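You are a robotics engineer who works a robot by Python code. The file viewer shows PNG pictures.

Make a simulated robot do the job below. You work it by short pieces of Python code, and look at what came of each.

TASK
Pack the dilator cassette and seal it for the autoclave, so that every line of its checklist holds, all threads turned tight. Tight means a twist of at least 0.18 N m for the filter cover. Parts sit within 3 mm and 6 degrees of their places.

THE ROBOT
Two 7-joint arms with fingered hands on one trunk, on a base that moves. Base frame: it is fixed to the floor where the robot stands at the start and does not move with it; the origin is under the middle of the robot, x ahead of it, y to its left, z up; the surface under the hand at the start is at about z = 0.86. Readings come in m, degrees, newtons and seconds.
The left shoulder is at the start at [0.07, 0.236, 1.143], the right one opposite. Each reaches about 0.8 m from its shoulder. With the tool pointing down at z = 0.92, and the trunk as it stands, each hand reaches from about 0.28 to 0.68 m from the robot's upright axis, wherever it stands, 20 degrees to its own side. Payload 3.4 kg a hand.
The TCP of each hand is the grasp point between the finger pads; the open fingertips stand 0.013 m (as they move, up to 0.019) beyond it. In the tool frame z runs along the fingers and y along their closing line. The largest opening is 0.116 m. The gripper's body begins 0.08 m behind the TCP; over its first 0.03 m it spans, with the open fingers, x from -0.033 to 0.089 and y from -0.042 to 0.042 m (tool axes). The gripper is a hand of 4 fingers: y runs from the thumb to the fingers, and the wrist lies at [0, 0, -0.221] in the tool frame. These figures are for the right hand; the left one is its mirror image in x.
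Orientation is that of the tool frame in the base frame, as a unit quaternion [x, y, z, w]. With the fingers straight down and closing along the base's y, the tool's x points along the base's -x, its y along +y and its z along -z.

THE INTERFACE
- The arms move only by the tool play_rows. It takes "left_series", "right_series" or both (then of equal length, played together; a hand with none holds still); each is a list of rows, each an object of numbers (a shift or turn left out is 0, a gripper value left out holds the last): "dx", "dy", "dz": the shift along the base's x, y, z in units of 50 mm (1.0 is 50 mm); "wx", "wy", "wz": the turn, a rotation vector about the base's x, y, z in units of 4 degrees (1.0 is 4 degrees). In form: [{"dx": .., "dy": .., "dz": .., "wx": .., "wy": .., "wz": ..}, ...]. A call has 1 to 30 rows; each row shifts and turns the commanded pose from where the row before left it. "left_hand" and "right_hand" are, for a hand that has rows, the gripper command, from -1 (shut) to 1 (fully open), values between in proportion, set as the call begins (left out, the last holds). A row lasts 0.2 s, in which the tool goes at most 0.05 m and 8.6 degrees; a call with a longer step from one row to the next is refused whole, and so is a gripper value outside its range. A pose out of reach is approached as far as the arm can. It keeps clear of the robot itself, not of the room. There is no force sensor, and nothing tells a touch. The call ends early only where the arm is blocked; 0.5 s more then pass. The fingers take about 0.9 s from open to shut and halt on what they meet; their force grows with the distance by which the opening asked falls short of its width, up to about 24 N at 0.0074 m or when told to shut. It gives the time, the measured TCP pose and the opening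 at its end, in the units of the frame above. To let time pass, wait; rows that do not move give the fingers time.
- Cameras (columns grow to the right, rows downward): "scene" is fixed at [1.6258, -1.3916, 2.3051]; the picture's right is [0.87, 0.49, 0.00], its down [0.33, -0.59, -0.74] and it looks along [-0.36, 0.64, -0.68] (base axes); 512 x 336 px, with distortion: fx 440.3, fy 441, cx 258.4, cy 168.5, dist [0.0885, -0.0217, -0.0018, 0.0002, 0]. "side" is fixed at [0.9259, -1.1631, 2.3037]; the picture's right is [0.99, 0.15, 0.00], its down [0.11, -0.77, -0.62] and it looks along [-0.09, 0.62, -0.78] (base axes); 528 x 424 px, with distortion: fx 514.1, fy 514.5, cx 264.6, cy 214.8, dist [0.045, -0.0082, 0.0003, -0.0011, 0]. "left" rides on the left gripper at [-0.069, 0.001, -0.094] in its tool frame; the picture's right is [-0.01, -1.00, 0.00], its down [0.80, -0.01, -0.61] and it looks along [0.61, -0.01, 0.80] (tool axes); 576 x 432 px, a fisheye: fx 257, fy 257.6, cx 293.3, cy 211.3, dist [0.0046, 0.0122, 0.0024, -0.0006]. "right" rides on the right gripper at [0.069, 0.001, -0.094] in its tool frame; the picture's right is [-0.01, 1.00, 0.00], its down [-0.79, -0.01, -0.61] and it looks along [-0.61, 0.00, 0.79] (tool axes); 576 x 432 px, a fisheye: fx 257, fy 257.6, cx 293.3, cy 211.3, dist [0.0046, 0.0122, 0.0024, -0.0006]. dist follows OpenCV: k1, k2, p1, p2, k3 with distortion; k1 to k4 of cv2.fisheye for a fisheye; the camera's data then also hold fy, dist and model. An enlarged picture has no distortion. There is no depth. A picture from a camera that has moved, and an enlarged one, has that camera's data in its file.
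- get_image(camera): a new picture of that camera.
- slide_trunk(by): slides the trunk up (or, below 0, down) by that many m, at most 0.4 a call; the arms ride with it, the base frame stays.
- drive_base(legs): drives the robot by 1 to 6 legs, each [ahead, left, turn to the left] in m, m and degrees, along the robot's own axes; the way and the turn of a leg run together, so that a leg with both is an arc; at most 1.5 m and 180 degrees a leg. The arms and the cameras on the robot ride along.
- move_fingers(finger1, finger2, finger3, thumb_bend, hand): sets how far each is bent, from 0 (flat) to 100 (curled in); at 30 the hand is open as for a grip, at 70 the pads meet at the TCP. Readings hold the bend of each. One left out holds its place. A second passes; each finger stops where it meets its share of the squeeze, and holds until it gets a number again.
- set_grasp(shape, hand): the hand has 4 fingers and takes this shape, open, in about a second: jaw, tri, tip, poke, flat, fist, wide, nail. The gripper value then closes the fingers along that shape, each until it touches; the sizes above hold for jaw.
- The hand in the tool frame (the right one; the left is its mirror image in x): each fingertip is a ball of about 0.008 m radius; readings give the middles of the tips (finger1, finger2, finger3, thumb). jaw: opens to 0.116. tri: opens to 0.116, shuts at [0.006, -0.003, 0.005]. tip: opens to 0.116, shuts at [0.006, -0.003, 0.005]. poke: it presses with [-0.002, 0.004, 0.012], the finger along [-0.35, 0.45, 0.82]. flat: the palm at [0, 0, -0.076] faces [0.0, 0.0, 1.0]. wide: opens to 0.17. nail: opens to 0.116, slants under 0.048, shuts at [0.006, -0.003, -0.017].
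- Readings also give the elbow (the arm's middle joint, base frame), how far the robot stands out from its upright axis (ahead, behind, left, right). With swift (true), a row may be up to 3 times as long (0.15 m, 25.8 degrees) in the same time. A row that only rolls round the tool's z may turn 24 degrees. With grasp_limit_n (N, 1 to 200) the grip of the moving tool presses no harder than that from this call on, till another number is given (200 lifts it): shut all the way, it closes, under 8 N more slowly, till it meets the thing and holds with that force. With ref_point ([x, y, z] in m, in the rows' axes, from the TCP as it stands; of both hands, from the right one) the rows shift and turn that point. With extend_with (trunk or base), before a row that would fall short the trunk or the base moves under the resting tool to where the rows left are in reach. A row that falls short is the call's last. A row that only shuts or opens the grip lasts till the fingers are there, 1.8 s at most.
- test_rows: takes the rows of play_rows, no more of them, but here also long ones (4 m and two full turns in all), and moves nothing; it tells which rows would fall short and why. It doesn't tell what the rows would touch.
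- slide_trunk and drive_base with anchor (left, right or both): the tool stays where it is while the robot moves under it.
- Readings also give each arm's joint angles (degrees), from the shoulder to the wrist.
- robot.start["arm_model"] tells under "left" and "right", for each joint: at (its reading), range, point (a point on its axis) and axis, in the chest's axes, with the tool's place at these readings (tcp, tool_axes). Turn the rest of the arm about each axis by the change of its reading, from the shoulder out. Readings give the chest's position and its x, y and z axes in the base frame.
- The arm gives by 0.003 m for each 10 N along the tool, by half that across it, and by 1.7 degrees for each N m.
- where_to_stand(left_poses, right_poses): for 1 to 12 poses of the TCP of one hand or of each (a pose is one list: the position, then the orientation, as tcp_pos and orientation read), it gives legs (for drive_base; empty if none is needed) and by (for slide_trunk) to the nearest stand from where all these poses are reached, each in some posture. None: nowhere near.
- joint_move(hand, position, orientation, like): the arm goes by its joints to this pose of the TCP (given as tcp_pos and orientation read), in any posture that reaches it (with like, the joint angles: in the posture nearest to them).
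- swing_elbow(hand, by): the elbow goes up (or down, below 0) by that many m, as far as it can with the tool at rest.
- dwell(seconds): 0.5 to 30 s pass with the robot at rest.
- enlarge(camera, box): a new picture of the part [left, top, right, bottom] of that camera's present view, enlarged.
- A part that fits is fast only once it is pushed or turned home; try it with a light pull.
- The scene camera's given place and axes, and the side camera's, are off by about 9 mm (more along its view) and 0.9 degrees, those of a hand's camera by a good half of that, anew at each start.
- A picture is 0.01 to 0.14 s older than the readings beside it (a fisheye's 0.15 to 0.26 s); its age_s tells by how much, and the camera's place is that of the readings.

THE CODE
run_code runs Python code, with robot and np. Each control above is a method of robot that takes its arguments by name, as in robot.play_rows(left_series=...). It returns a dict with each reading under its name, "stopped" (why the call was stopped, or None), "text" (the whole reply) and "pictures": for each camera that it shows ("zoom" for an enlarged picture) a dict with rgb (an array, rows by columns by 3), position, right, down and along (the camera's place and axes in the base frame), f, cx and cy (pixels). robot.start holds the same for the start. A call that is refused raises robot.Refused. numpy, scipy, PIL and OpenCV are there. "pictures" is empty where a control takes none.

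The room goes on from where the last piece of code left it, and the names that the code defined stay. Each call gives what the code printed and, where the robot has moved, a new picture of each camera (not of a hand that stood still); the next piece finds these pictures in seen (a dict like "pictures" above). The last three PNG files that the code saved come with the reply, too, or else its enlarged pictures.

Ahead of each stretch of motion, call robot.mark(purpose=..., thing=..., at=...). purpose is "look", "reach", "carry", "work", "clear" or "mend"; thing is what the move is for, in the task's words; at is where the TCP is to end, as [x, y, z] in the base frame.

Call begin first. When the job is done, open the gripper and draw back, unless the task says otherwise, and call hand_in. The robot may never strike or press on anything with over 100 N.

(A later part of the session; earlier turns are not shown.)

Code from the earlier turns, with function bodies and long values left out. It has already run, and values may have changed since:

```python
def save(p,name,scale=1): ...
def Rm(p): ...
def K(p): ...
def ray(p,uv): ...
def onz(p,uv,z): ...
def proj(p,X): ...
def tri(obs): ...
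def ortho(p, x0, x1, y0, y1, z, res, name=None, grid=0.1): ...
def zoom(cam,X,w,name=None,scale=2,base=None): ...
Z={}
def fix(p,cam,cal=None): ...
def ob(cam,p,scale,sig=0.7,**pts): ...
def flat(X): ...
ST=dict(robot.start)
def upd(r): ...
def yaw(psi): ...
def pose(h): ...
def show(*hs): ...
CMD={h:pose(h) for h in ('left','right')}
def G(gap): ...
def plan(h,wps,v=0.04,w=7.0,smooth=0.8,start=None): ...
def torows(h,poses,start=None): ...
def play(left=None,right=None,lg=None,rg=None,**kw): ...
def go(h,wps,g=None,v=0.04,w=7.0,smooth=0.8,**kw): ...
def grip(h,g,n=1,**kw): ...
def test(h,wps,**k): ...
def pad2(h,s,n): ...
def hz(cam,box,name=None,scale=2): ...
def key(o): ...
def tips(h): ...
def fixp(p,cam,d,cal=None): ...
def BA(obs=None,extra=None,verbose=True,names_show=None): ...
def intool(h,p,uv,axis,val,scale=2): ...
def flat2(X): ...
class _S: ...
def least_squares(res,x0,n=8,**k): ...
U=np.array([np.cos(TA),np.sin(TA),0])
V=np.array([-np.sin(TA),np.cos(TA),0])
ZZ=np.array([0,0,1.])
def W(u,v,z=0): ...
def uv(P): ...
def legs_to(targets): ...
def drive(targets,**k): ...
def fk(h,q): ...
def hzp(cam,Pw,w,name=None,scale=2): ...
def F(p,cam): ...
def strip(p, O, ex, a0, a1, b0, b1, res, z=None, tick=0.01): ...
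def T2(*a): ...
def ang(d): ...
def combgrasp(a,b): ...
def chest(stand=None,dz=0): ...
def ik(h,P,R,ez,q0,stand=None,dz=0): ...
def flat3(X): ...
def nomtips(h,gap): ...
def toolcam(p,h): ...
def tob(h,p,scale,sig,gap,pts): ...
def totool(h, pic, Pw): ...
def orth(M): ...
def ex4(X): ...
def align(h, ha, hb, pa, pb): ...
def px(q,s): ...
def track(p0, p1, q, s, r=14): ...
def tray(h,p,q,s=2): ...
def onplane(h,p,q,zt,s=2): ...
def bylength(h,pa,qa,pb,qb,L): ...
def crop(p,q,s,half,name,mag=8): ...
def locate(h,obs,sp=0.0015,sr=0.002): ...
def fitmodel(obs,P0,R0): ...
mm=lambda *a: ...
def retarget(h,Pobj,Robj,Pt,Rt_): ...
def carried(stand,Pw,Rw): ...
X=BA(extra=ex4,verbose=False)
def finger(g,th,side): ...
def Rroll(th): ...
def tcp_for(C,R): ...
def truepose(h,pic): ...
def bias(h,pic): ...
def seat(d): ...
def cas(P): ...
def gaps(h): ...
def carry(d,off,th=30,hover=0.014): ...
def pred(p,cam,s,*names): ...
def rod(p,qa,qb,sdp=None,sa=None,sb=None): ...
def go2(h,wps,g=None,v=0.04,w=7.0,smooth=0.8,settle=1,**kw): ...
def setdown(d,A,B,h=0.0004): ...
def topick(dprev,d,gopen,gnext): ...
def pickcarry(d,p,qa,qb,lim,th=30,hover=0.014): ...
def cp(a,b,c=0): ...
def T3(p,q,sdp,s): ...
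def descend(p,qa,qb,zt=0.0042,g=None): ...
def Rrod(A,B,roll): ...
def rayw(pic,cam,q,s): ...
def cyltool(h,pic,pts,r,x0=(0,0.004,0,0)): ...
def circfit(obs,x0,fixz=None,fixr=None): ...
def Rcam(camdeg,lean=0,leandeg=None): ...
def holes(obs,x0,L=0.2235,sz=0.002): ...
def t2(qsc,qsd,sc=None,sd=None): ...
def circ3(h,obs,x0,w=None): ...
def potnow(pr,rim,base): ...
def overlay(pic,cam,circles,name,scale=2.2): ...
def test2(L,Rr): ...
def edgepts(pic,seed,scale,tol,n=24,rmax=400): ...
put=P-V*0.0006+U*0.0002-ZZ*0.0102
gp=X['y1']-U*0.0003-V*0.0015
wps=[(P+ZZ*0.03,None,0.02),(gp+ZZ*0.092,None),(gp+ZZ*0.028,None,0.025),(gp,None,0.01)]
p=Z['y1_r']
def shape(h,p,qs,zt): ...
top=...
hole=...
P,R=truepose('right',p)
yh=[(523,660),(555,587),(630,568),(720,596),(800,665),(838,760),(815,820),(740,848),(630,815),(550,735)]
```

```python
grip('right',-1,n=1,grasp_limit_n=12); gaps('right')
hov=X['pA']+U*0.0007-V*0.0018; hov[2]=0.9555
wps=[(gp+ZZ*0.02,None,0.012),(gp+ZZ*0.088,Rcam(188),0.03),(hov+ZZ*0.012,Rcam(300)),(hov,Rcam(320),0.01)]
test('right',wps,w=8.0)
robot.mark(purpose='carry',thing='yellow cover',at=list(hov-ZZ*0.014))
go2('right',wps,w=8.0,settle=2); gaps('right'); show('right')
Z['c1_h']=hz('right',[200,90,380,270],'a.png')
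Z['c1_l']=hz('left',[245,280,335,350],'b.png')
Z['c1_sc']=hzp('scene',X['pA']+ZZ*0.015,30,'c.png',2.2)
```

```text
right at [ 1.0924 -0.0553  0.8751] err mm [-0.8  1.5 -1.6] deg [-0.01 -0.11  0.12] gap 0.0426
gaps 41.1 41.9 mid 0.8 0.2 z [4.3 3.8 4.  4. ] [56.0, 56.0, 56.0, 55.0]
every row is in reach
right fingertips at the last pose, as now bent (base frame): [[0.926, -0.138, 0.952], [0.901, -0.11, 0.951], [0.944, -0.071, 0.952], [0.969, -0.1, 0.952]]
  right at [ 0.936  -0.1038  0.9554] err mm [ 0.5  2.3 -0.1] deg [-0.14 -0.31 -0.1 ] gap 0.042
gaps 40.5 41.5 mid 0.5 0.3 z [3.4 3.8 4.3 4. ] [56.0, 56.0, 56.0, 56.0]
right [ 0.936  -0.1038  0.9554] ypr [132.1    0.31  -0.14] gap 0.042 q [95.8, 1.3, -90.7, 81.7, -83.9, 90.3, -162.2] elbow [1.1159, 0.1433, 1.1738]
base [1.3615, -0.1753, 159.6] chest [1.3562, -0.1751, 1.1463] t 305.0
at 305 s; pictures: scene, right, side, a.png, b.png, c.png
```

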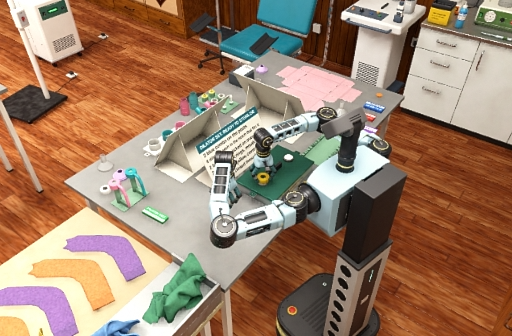

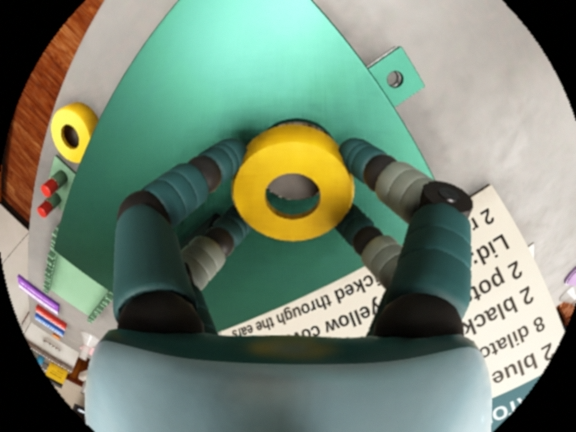

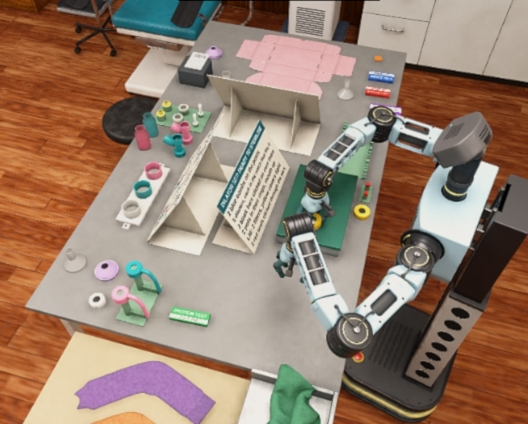

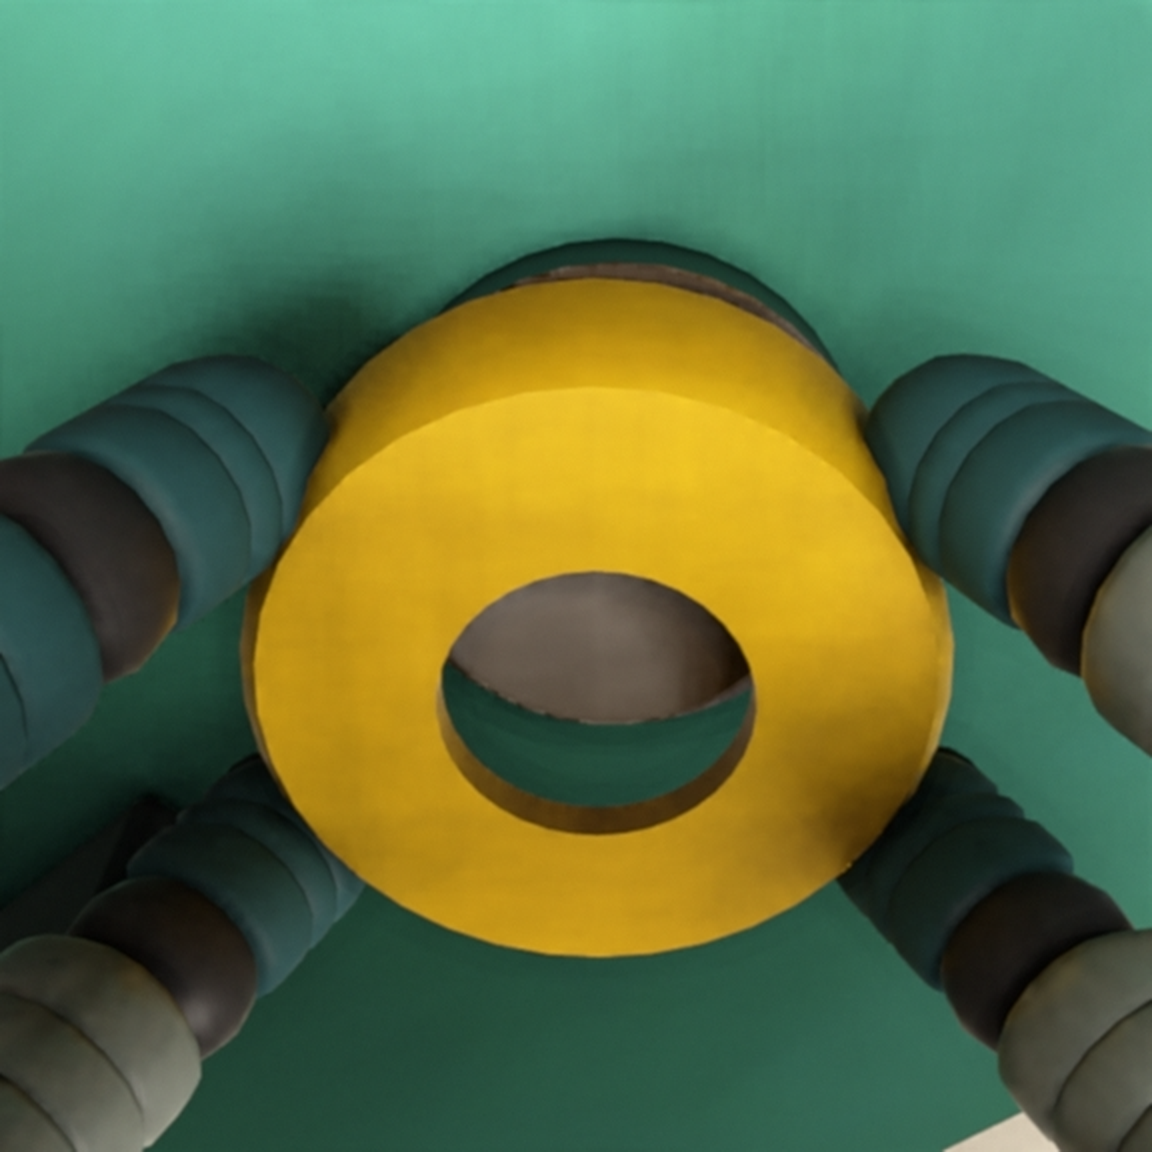

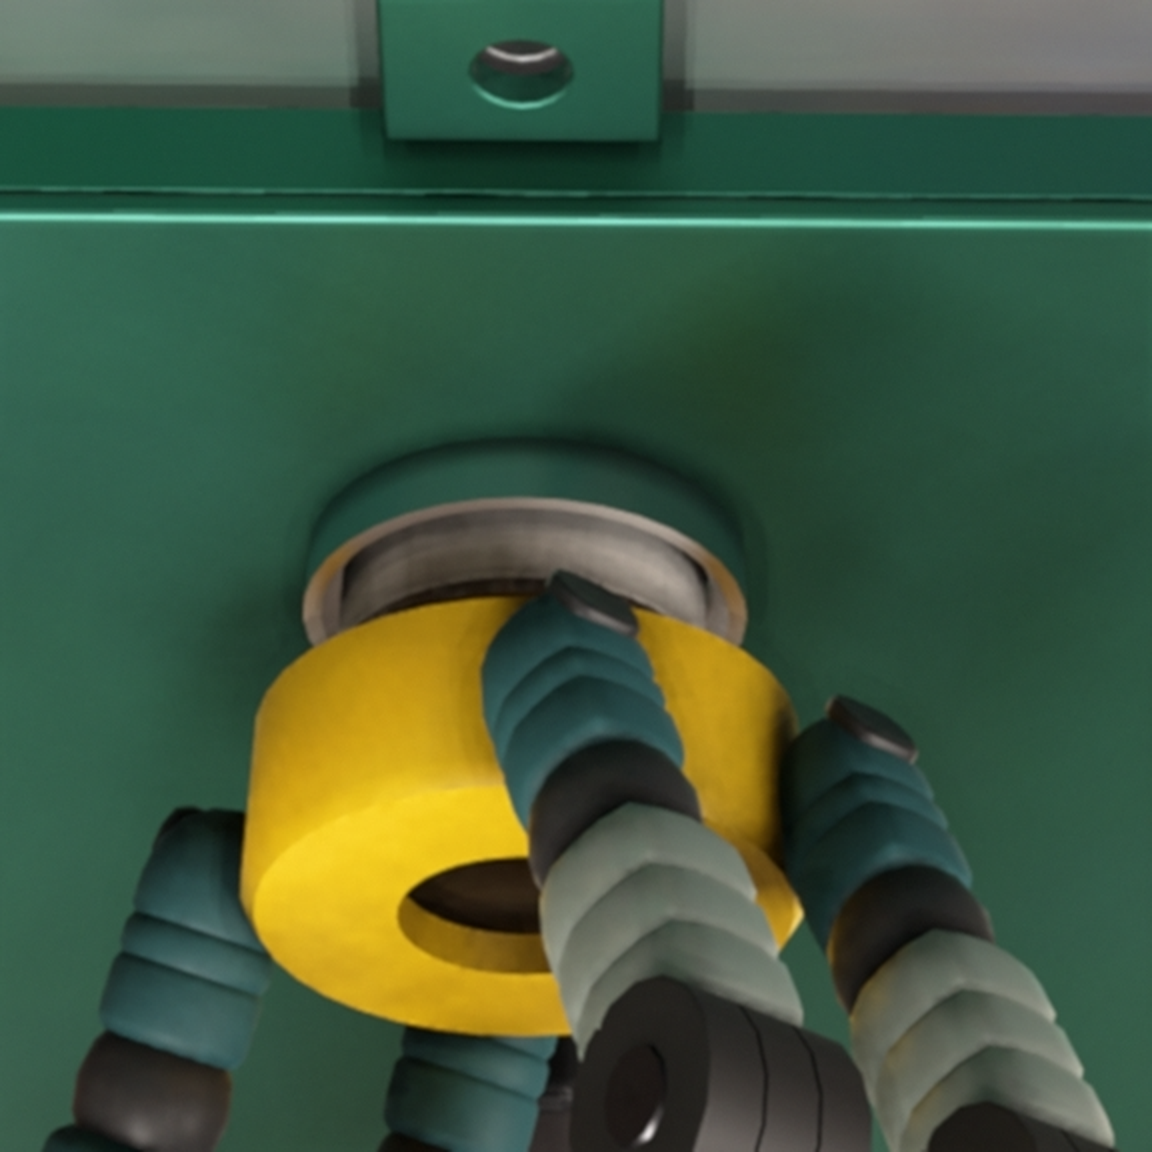

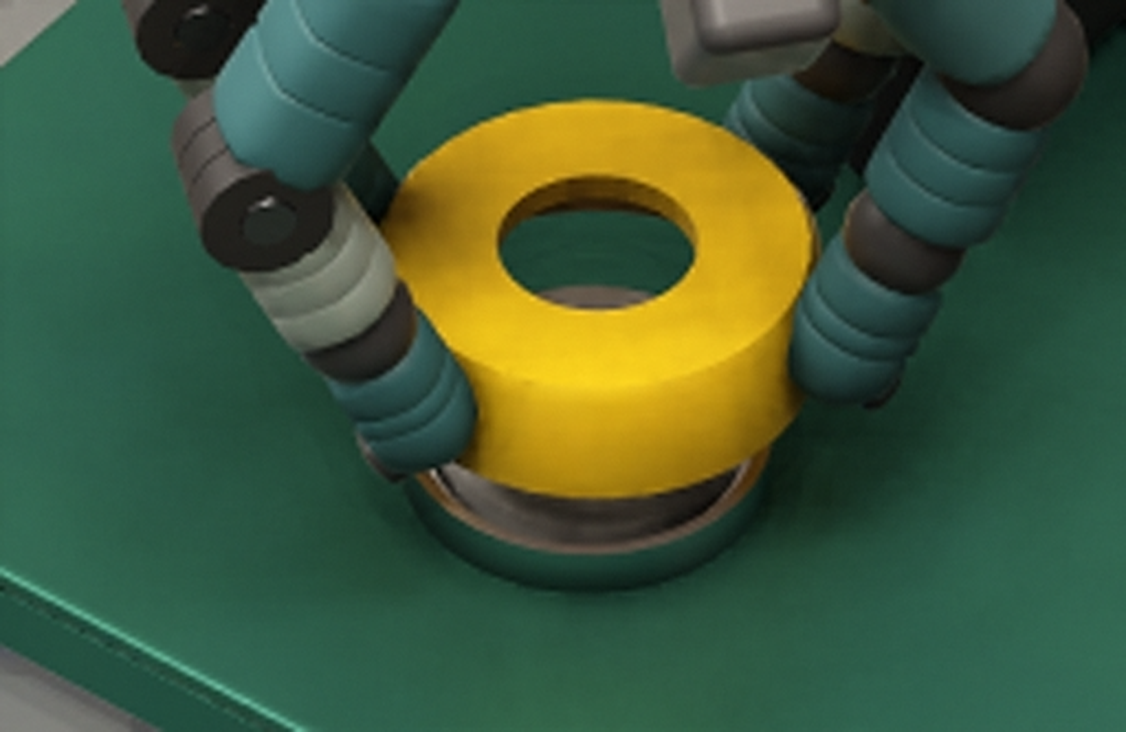

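```python
def ell(l,r,t,b): return [l,r,t,b]
ringL=[(303,610),(748,615),(523,497),(345,545),(700,545),(400,514),(645,516),(322,655),(725,668)]
ringS=[(401,395),(773,395),(587,521),(430,328),(752,335),(440,474),(735,474)]
xr=circfit([(Z['fA_l'],'left',2,ringL),(Z['fA_sc'],'scene',2.2,ringS)],np.r_[X['pA']+ZZ*0.007,0.0245])
xr1=circfit([(Z['fA_l'],'left',2,ringL)],xr,fixz=0.928); xr2=circfit([(Z['fA_sc'],'scene',2.2,ringS)],xr,fixz=0.928)
hl=[(398,916),(420,882),(470,863),(522,858),(425,948),(480,969),(540,973)]
ol=[(252,912),(275,865),(330,820),(410,792),(490,786),(290,978),(380,1020),(530,1037),(798,912),(780,952),(760,860)]
hs=[(497,243),(697,243),(597,174),(597,310),(527,194),(668,194),(527,291),(668,291)]
os_=[(597,99),(460,137),(720,125),(812,240),(760,342),(600,386),(480,360),(388,225)]
p=Z['c1_h']; P,R=truepose('right',p); bias('right',p)
for z in (0.957,0.958,0.959):
    print(z); a=circfit([(Z['c1_l'],'left',2,ol)],xr,fixz=z); b=circfit([(Z['c1_sc'],'scene',2.2,hs)],xr,fixz=z); print('  cover-ring',(uv(a[:3]-xr1[:3])*1000).round(1),(uv(b[:3]-xr2[:3])*1000).round(1))
top=[(254,665),(275,570),(340,478),(440,415),(590,387),(720,410),(830,465),(905,555),(938,660),(925,765),(860,862),(740,932),(600,958),(460,935),(345,868),(280,780)]
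hole=[(436,700),(455,642),(510,592),(595,571),(680,590),(738,640),(757,700),(738,765),(680,817),(598,834),(515,817),(457,767)]
bot=[(335,400),(400,337),(490,296),(595,278),(700,292),(800,340),(860,400)]
c1,n1=circ3('right',[(p,top,0.0275,0,1),(p,hole,0.0129,0,1),(p,bot,0.0285,0.0175,0.5)],[0,0,0,0,0],w=3)
ro=[(520,283),(570,267),(625,263),(690,272),(750,297),(800,330)]; rb=[(450,305),(500,268),(560,245),(620,239),(690,247),(760,280),(820,340)]
zt=(R.inv().apply(X['pA']-P))[2]; print('lid at tool z',zt)
cr,nr=circ3('right',[(p,ro,0.0245,0,1),(p,rb,0.0245,0.007,1)],[0,0,zt-0.007,0,0],w=300)
print('ring-cover, uv mm',(uv(R.apply(cr-c1))*1000).round(1))
```

```text
centre [0.9417 0.0225 0.9293] dia 48.6 rms 0.16
centre [0.9417 0.025  0.928 ] dia 49.2 rms 0.13
centre [0.941  0.0235 0.928 ] dia 48.3 rms 0.12
true-cmd (u,v,z) mm [0.1 3.6 2.6] rot [-0.01 -0.33 -0.15]
0.957
centre [0.9413 0.0315 0.957 ] dia 56.9 rms 0.45
centre [0.9393 0.0274 0.957 ] dia 25.9 rms 0.04
  cover-ring [-0.4  6.5 29. ] [-1.7  3.9 29. ]
0.958
centre [0.9413 0.0292 0.958 ] dia 56.5 rms 0.45
centre [0.94   0.0265 0.958 ] dia 25.8 rms 0.04
  cover-ring [-0.5  4.2 30. ] [-1.  3. 30.]
0.959
centre [0.9412 0.0269 0.959 ] dia 56.1 rms 0.45
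centre [0.9406 0.0256 0.959 ] dia 25.8 rms 0.04
  cover-ring [-0.5  1.9 31. ] [-0.4  2.2 31. ]
centre in tool [ 0.1 -0.  -2.9] tilt [0.7 0.4] rms 0.16
lid at tool z 0.036890170396679696
centre in tool [ 0.5  2.1 31.5] tilt [ 0. -0.] rms 0.07
ring-cover, uv mm [ -0.9  -1.8 -34.4]
at 305 s; pictures: none, as the robot has not moved
```

```python
P,R=CMD['right']; H0=P.copy()
put=P-V*0.002-ZZ*0.0185
go2('right',[(put+ZZ*0.011,None,0.005),(put,None,0.004)],smooth=0.5,settle=2); gaps('right')
Z['c1_h2']=hz('right',[200,90,380,270],'a.png')
Z['c1_l2']=hz('left',[245,280,335,350],'b.png')
Z['c1_sc2']=hzp('scene',X['pA']+ZZ*0.015,30,'c.png',2.2); bias('right',Z['c1_h2'])
```

```text
right at [ 0.9343 -0.1061  0.9421] err mm [-0.9  2.   5.1] deg [-0.2  -0.16 -0.1 ] gap 0.0415
gaps 40.5 40.6 mid 0.5 -0.1 z [3.4 4.  4.3 4. ] [56.0, 56.0, 56.0, 56.0]
true-cmd (u,v,z) mm [-0.3  2.8  4.8] rot [-0.06 -0.15 -0.2 ]
at 307 s; pictures: scene, right, side, a.png, b.png, c.png
```

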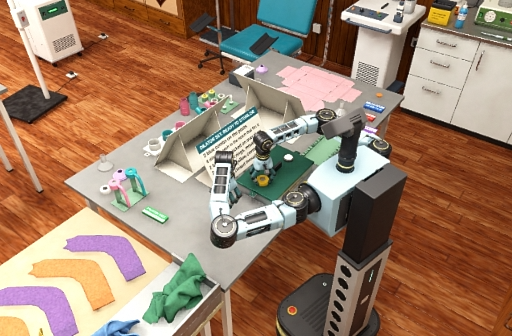

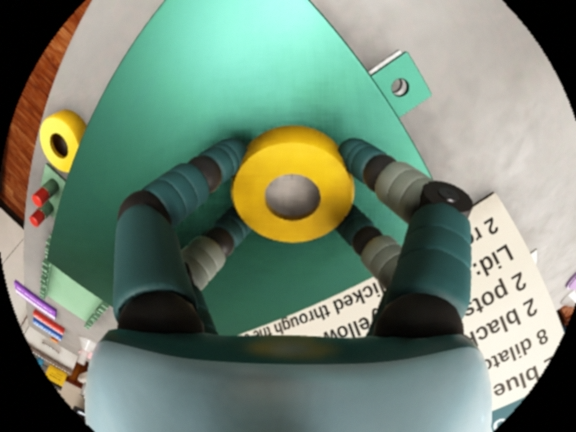

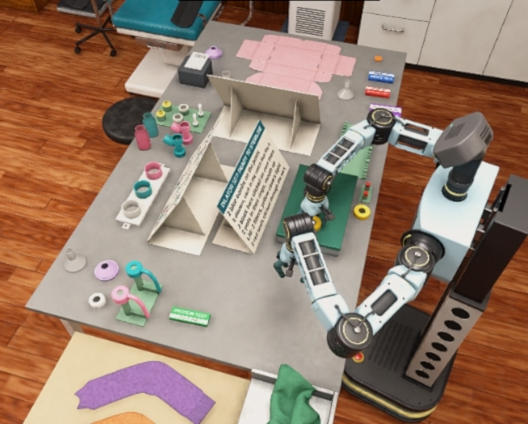

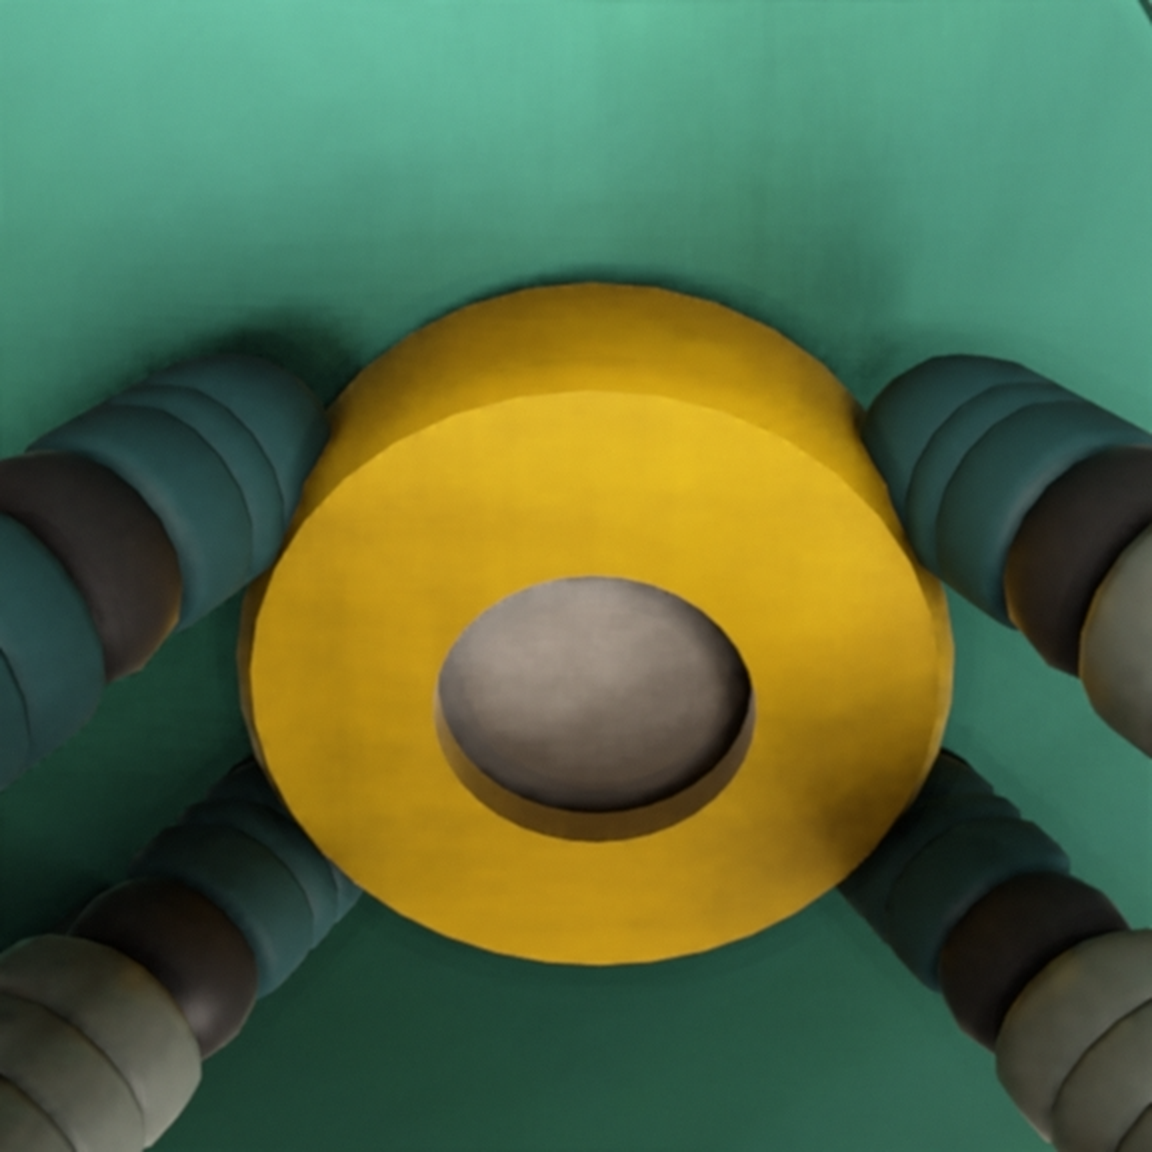

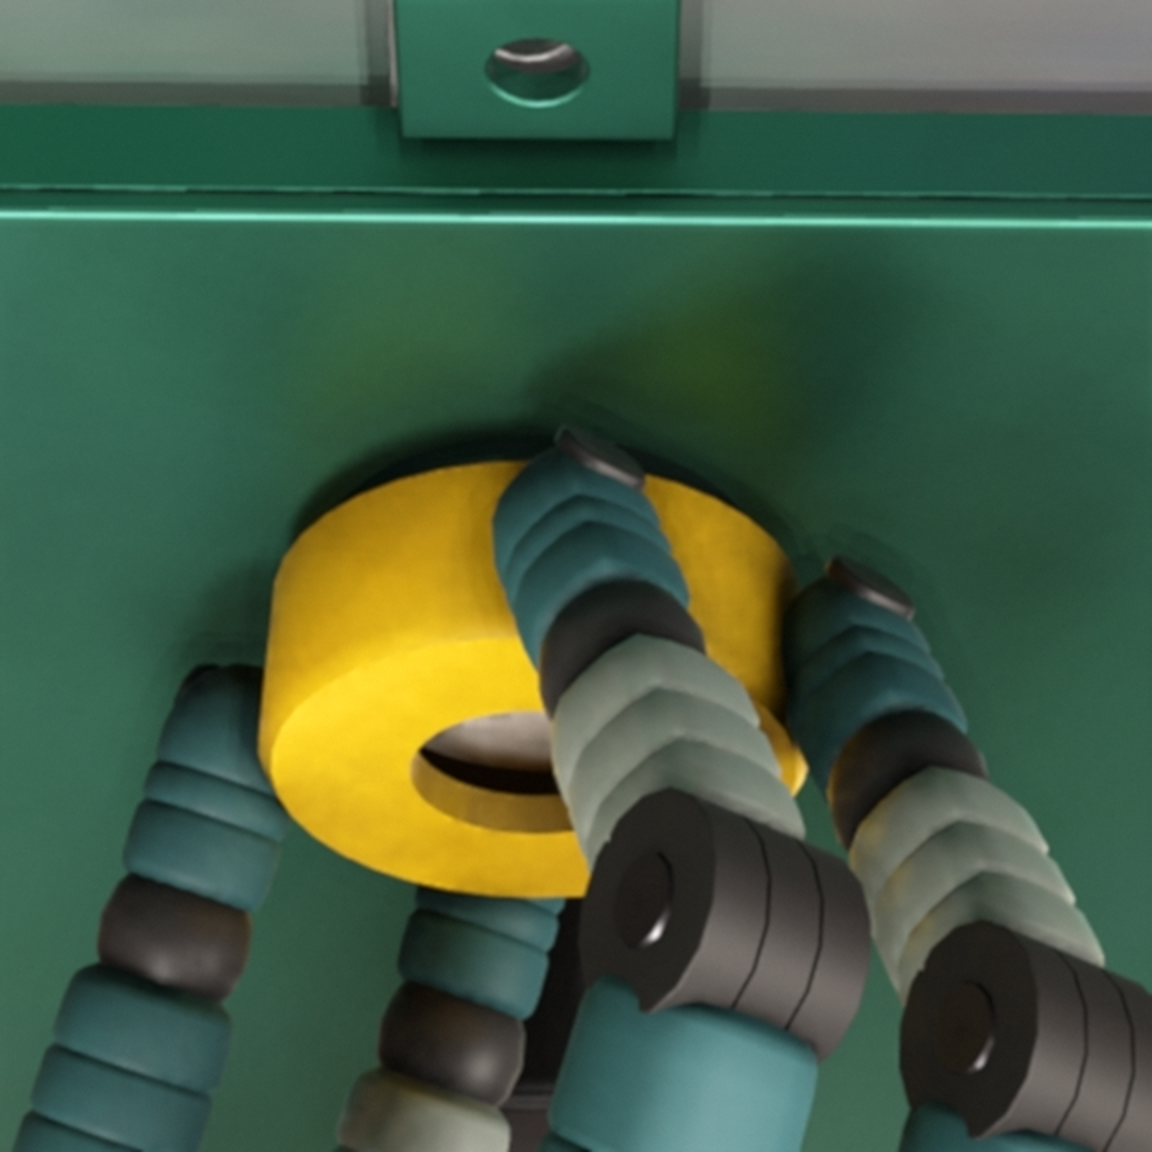

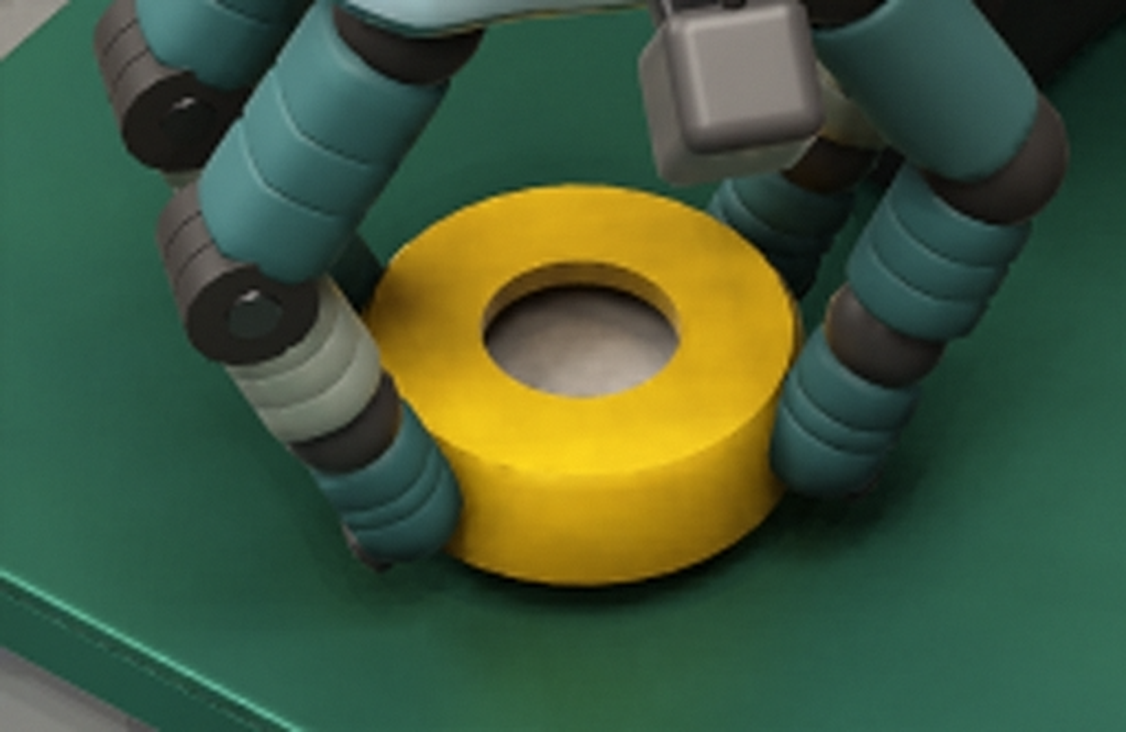

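```python
P,R=CMD['right']; S0=P.copy()
robot.mark(purpose='work',thing='yellow cover',at=list(P-ZZ*0.003))
go2('right',[(S0+U*0.0008-ZZ*0.0007,Rcam(230)),(S0+U*0.0012-ZZ*0.0014,Rcam(140))],w=8.2,smooth=0.5,settle=2); gaps('right'); show('right')
Z['c1_h3']=hz('right',[200,90,380,270],'a.png')
Z['c1_l3']=hz('left',[245,280,335,350],'b.png')
Z['c1_sc3']=hzp('scene',X['pA']+ZZ*0.015,30,'c.png',2.2); bias('right',Z['c1_h3'])
```

```text
right at [ 0.9354 -0.1069  0.9395] err mm [-1.   1.4  3.9] deg [0.08 0.47 0.  ] gap 0.0416
gaps 40.5 40.6 mid 0.5 -0.1 z [3.4 4.  4.3 4. ] [56.0, 57.0, 56.0, 56.0]
right [ 0.9354 -0.1069  0.9395] ypr [-47.8    0.37  -0.29] gap 0.0416 q [100.2, 0.5, -97.4, 82.2, -79.5, 83.9, 17.8] elbow [1.1164, 0.1413, 1.1835]
base [1.3616, -0.1753, 159.6] chest [1.3579, -0.1749, 1.1419] t 312.9
true-cmd (u,v,z) mm [-1.8  2.4  5.9] rot [-0.02  0.37 -0.08]
at 313 s; pictures: scene, right, side, a.png, b.png, c.png
```

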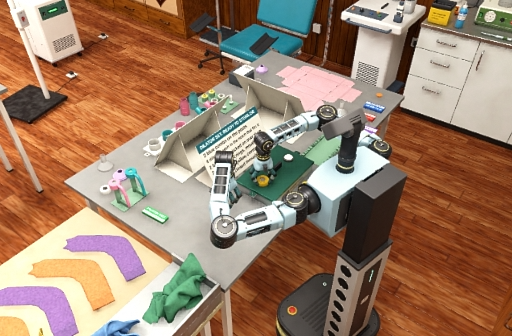

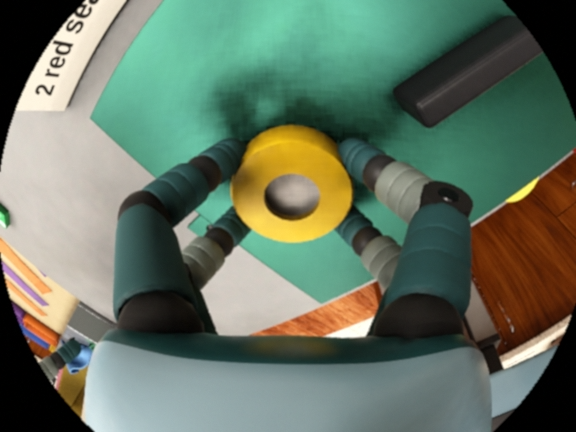

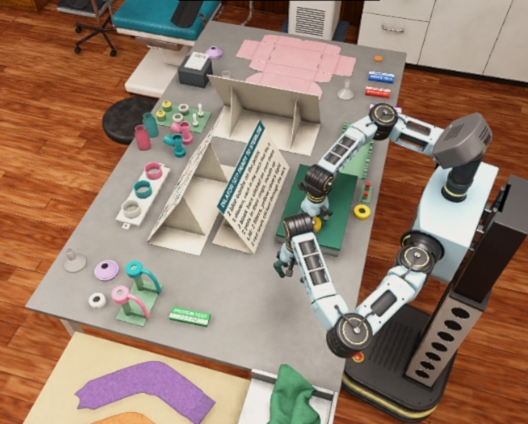

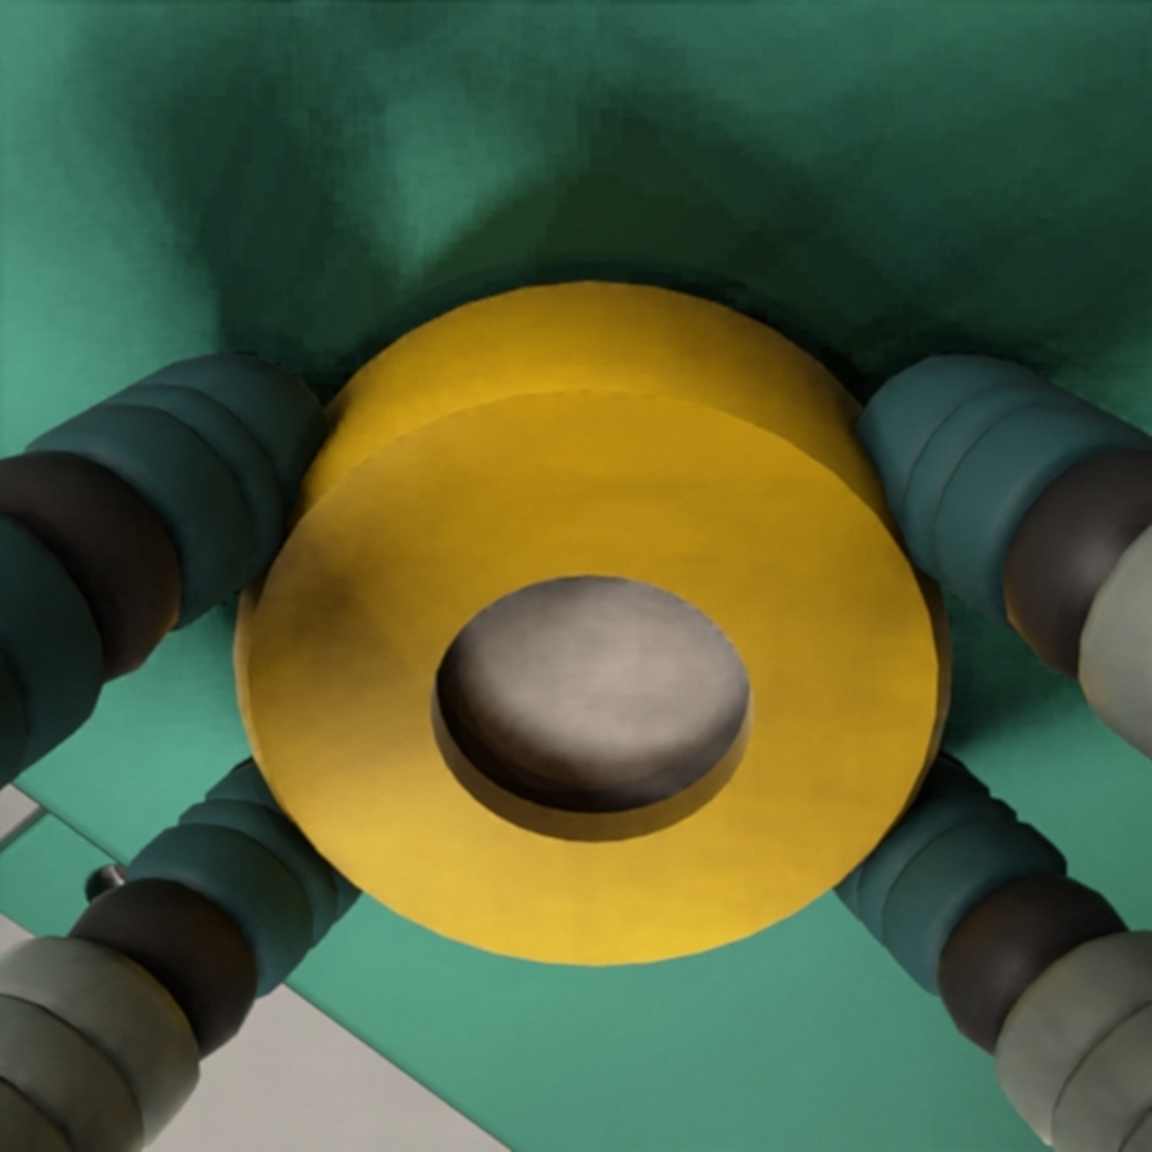

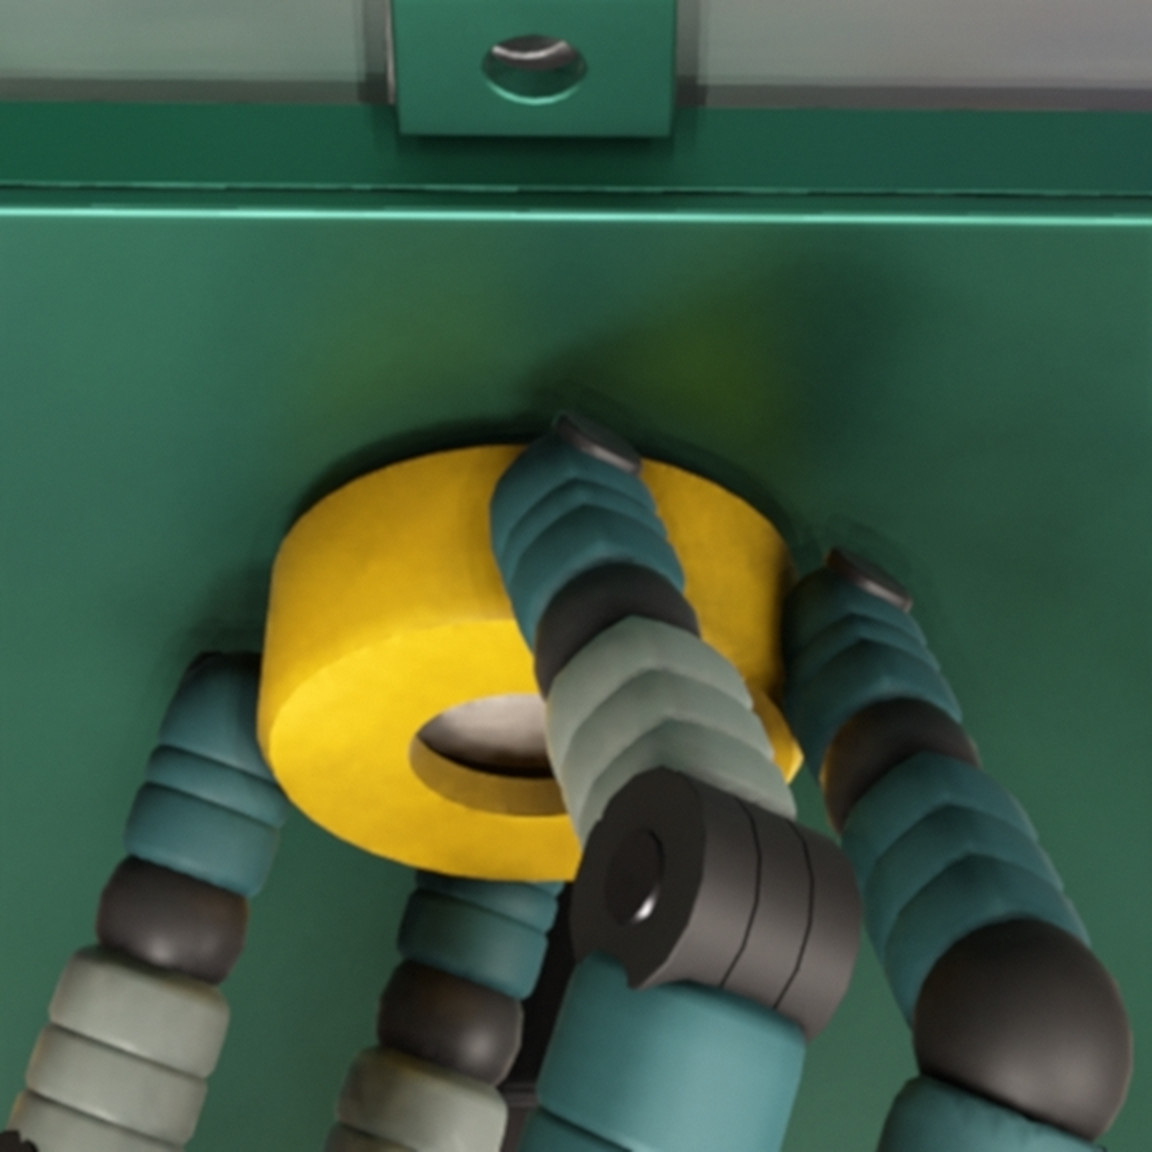

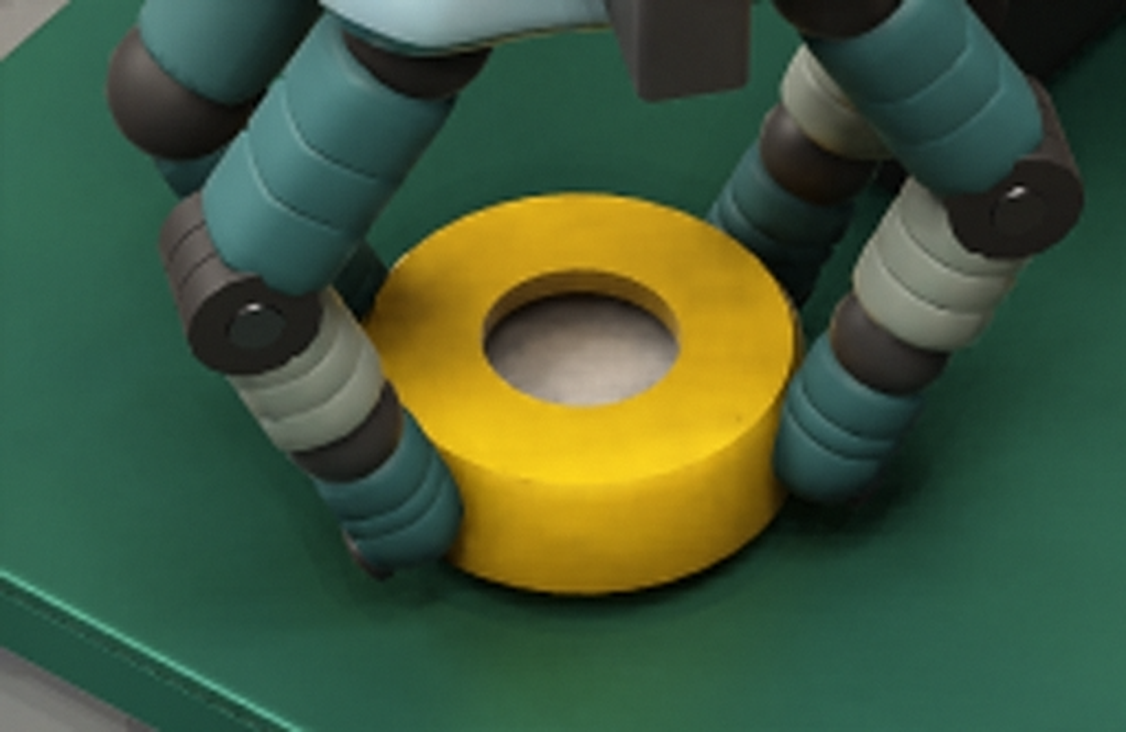

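```python
def lag(h='right'):
    p,R=pose(h); return float(np.degrees((R*CMD[h][1].inv()).as_rotvec())[2])
def turn(c0,c1,P1,settle=0):
    P0=CMD['right'][0]; n=int(np.ceil(abs(c1-c0)/8.3))
    s=[(P0+(P1-P0)*(i+1)/n,Rcam(c0+(c1-c0)*(i+1)/n)) for i in range(n)]
    play(right=s+[s[-1]]*settle); print('   cam',c1,'lag',round(lag(),2),'j7',ST['right_joint angles'][6],'t',ST['time_s'],ST['right_bend']); return lag()
cam=140
for c1 in (66,41,16,-9):
    l=turn(cam,c1,S0+U*0.0016-ZZ*(0.0014+(140-c1)/360*0.003)); cam=c1
    if l>0.45: break
gaps('right')
Z['c1_h4']=hz('right',[200,90,380,270],'a.png')
Z['c1_l4']=hz('left',[245,280,335,350],'b.png')
Z['c1_sc4']=hzp('scene',X['pA']+ZZ*0.015,30,'c.png',2.2); bias('right',Z['c1_h4'])
```

```text
right at [ 0.9351 -0.1071  0.9391] err mm [-1.7  1.2  4.1] deg [ 0.3   0.17 -0.05] gap 0.0423
   cam 66 lag -0.05 j7 90.6 t 315.4 [57.0, 57.0, 56.0, 56.0]
  right at [ 0.9351 -0.107   0.9387] err mm [-1.7  1.3  3.9] deg [0.15 0.29 0.15] gap 0.0425
   cam 41 lag 0.15 j7 115.1 t 316.8 [57.0, 56.0, 56.0, 55.0]
  right at [ 0.9352 -0.1072  0.9386] err mm [-1.6  1.1  4. ] deg [0.1  0.24 0.29] gap 0.0424
   cam 16 lag 0.29 j7 139.8 t 318.3 [57.0, 56.0, 56.0, 55.0]
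  right at [ 0.9345 -0.1074  0.9386] err mm [-2.3  0.9  4.2] deg [0.16 0.32 0.36] gap 0.0421
   cam -9 lag 0.36 j7 164.1 t 319.7 [57.0, 56.0, 56.0, 55.0]
gaps 40.5 40.6 mid 0.5 -0.1 z [3.4 4.  4.3 4. ] [57.0, 56.0, 56.0, 55.0]
true-cmd (u,v,z) mm [-1.4  3.2  5. ] rot [-0.03  0.39  0.34]
at 320 s; pictures: scene, right, side, a.png, b.png, c.png
```

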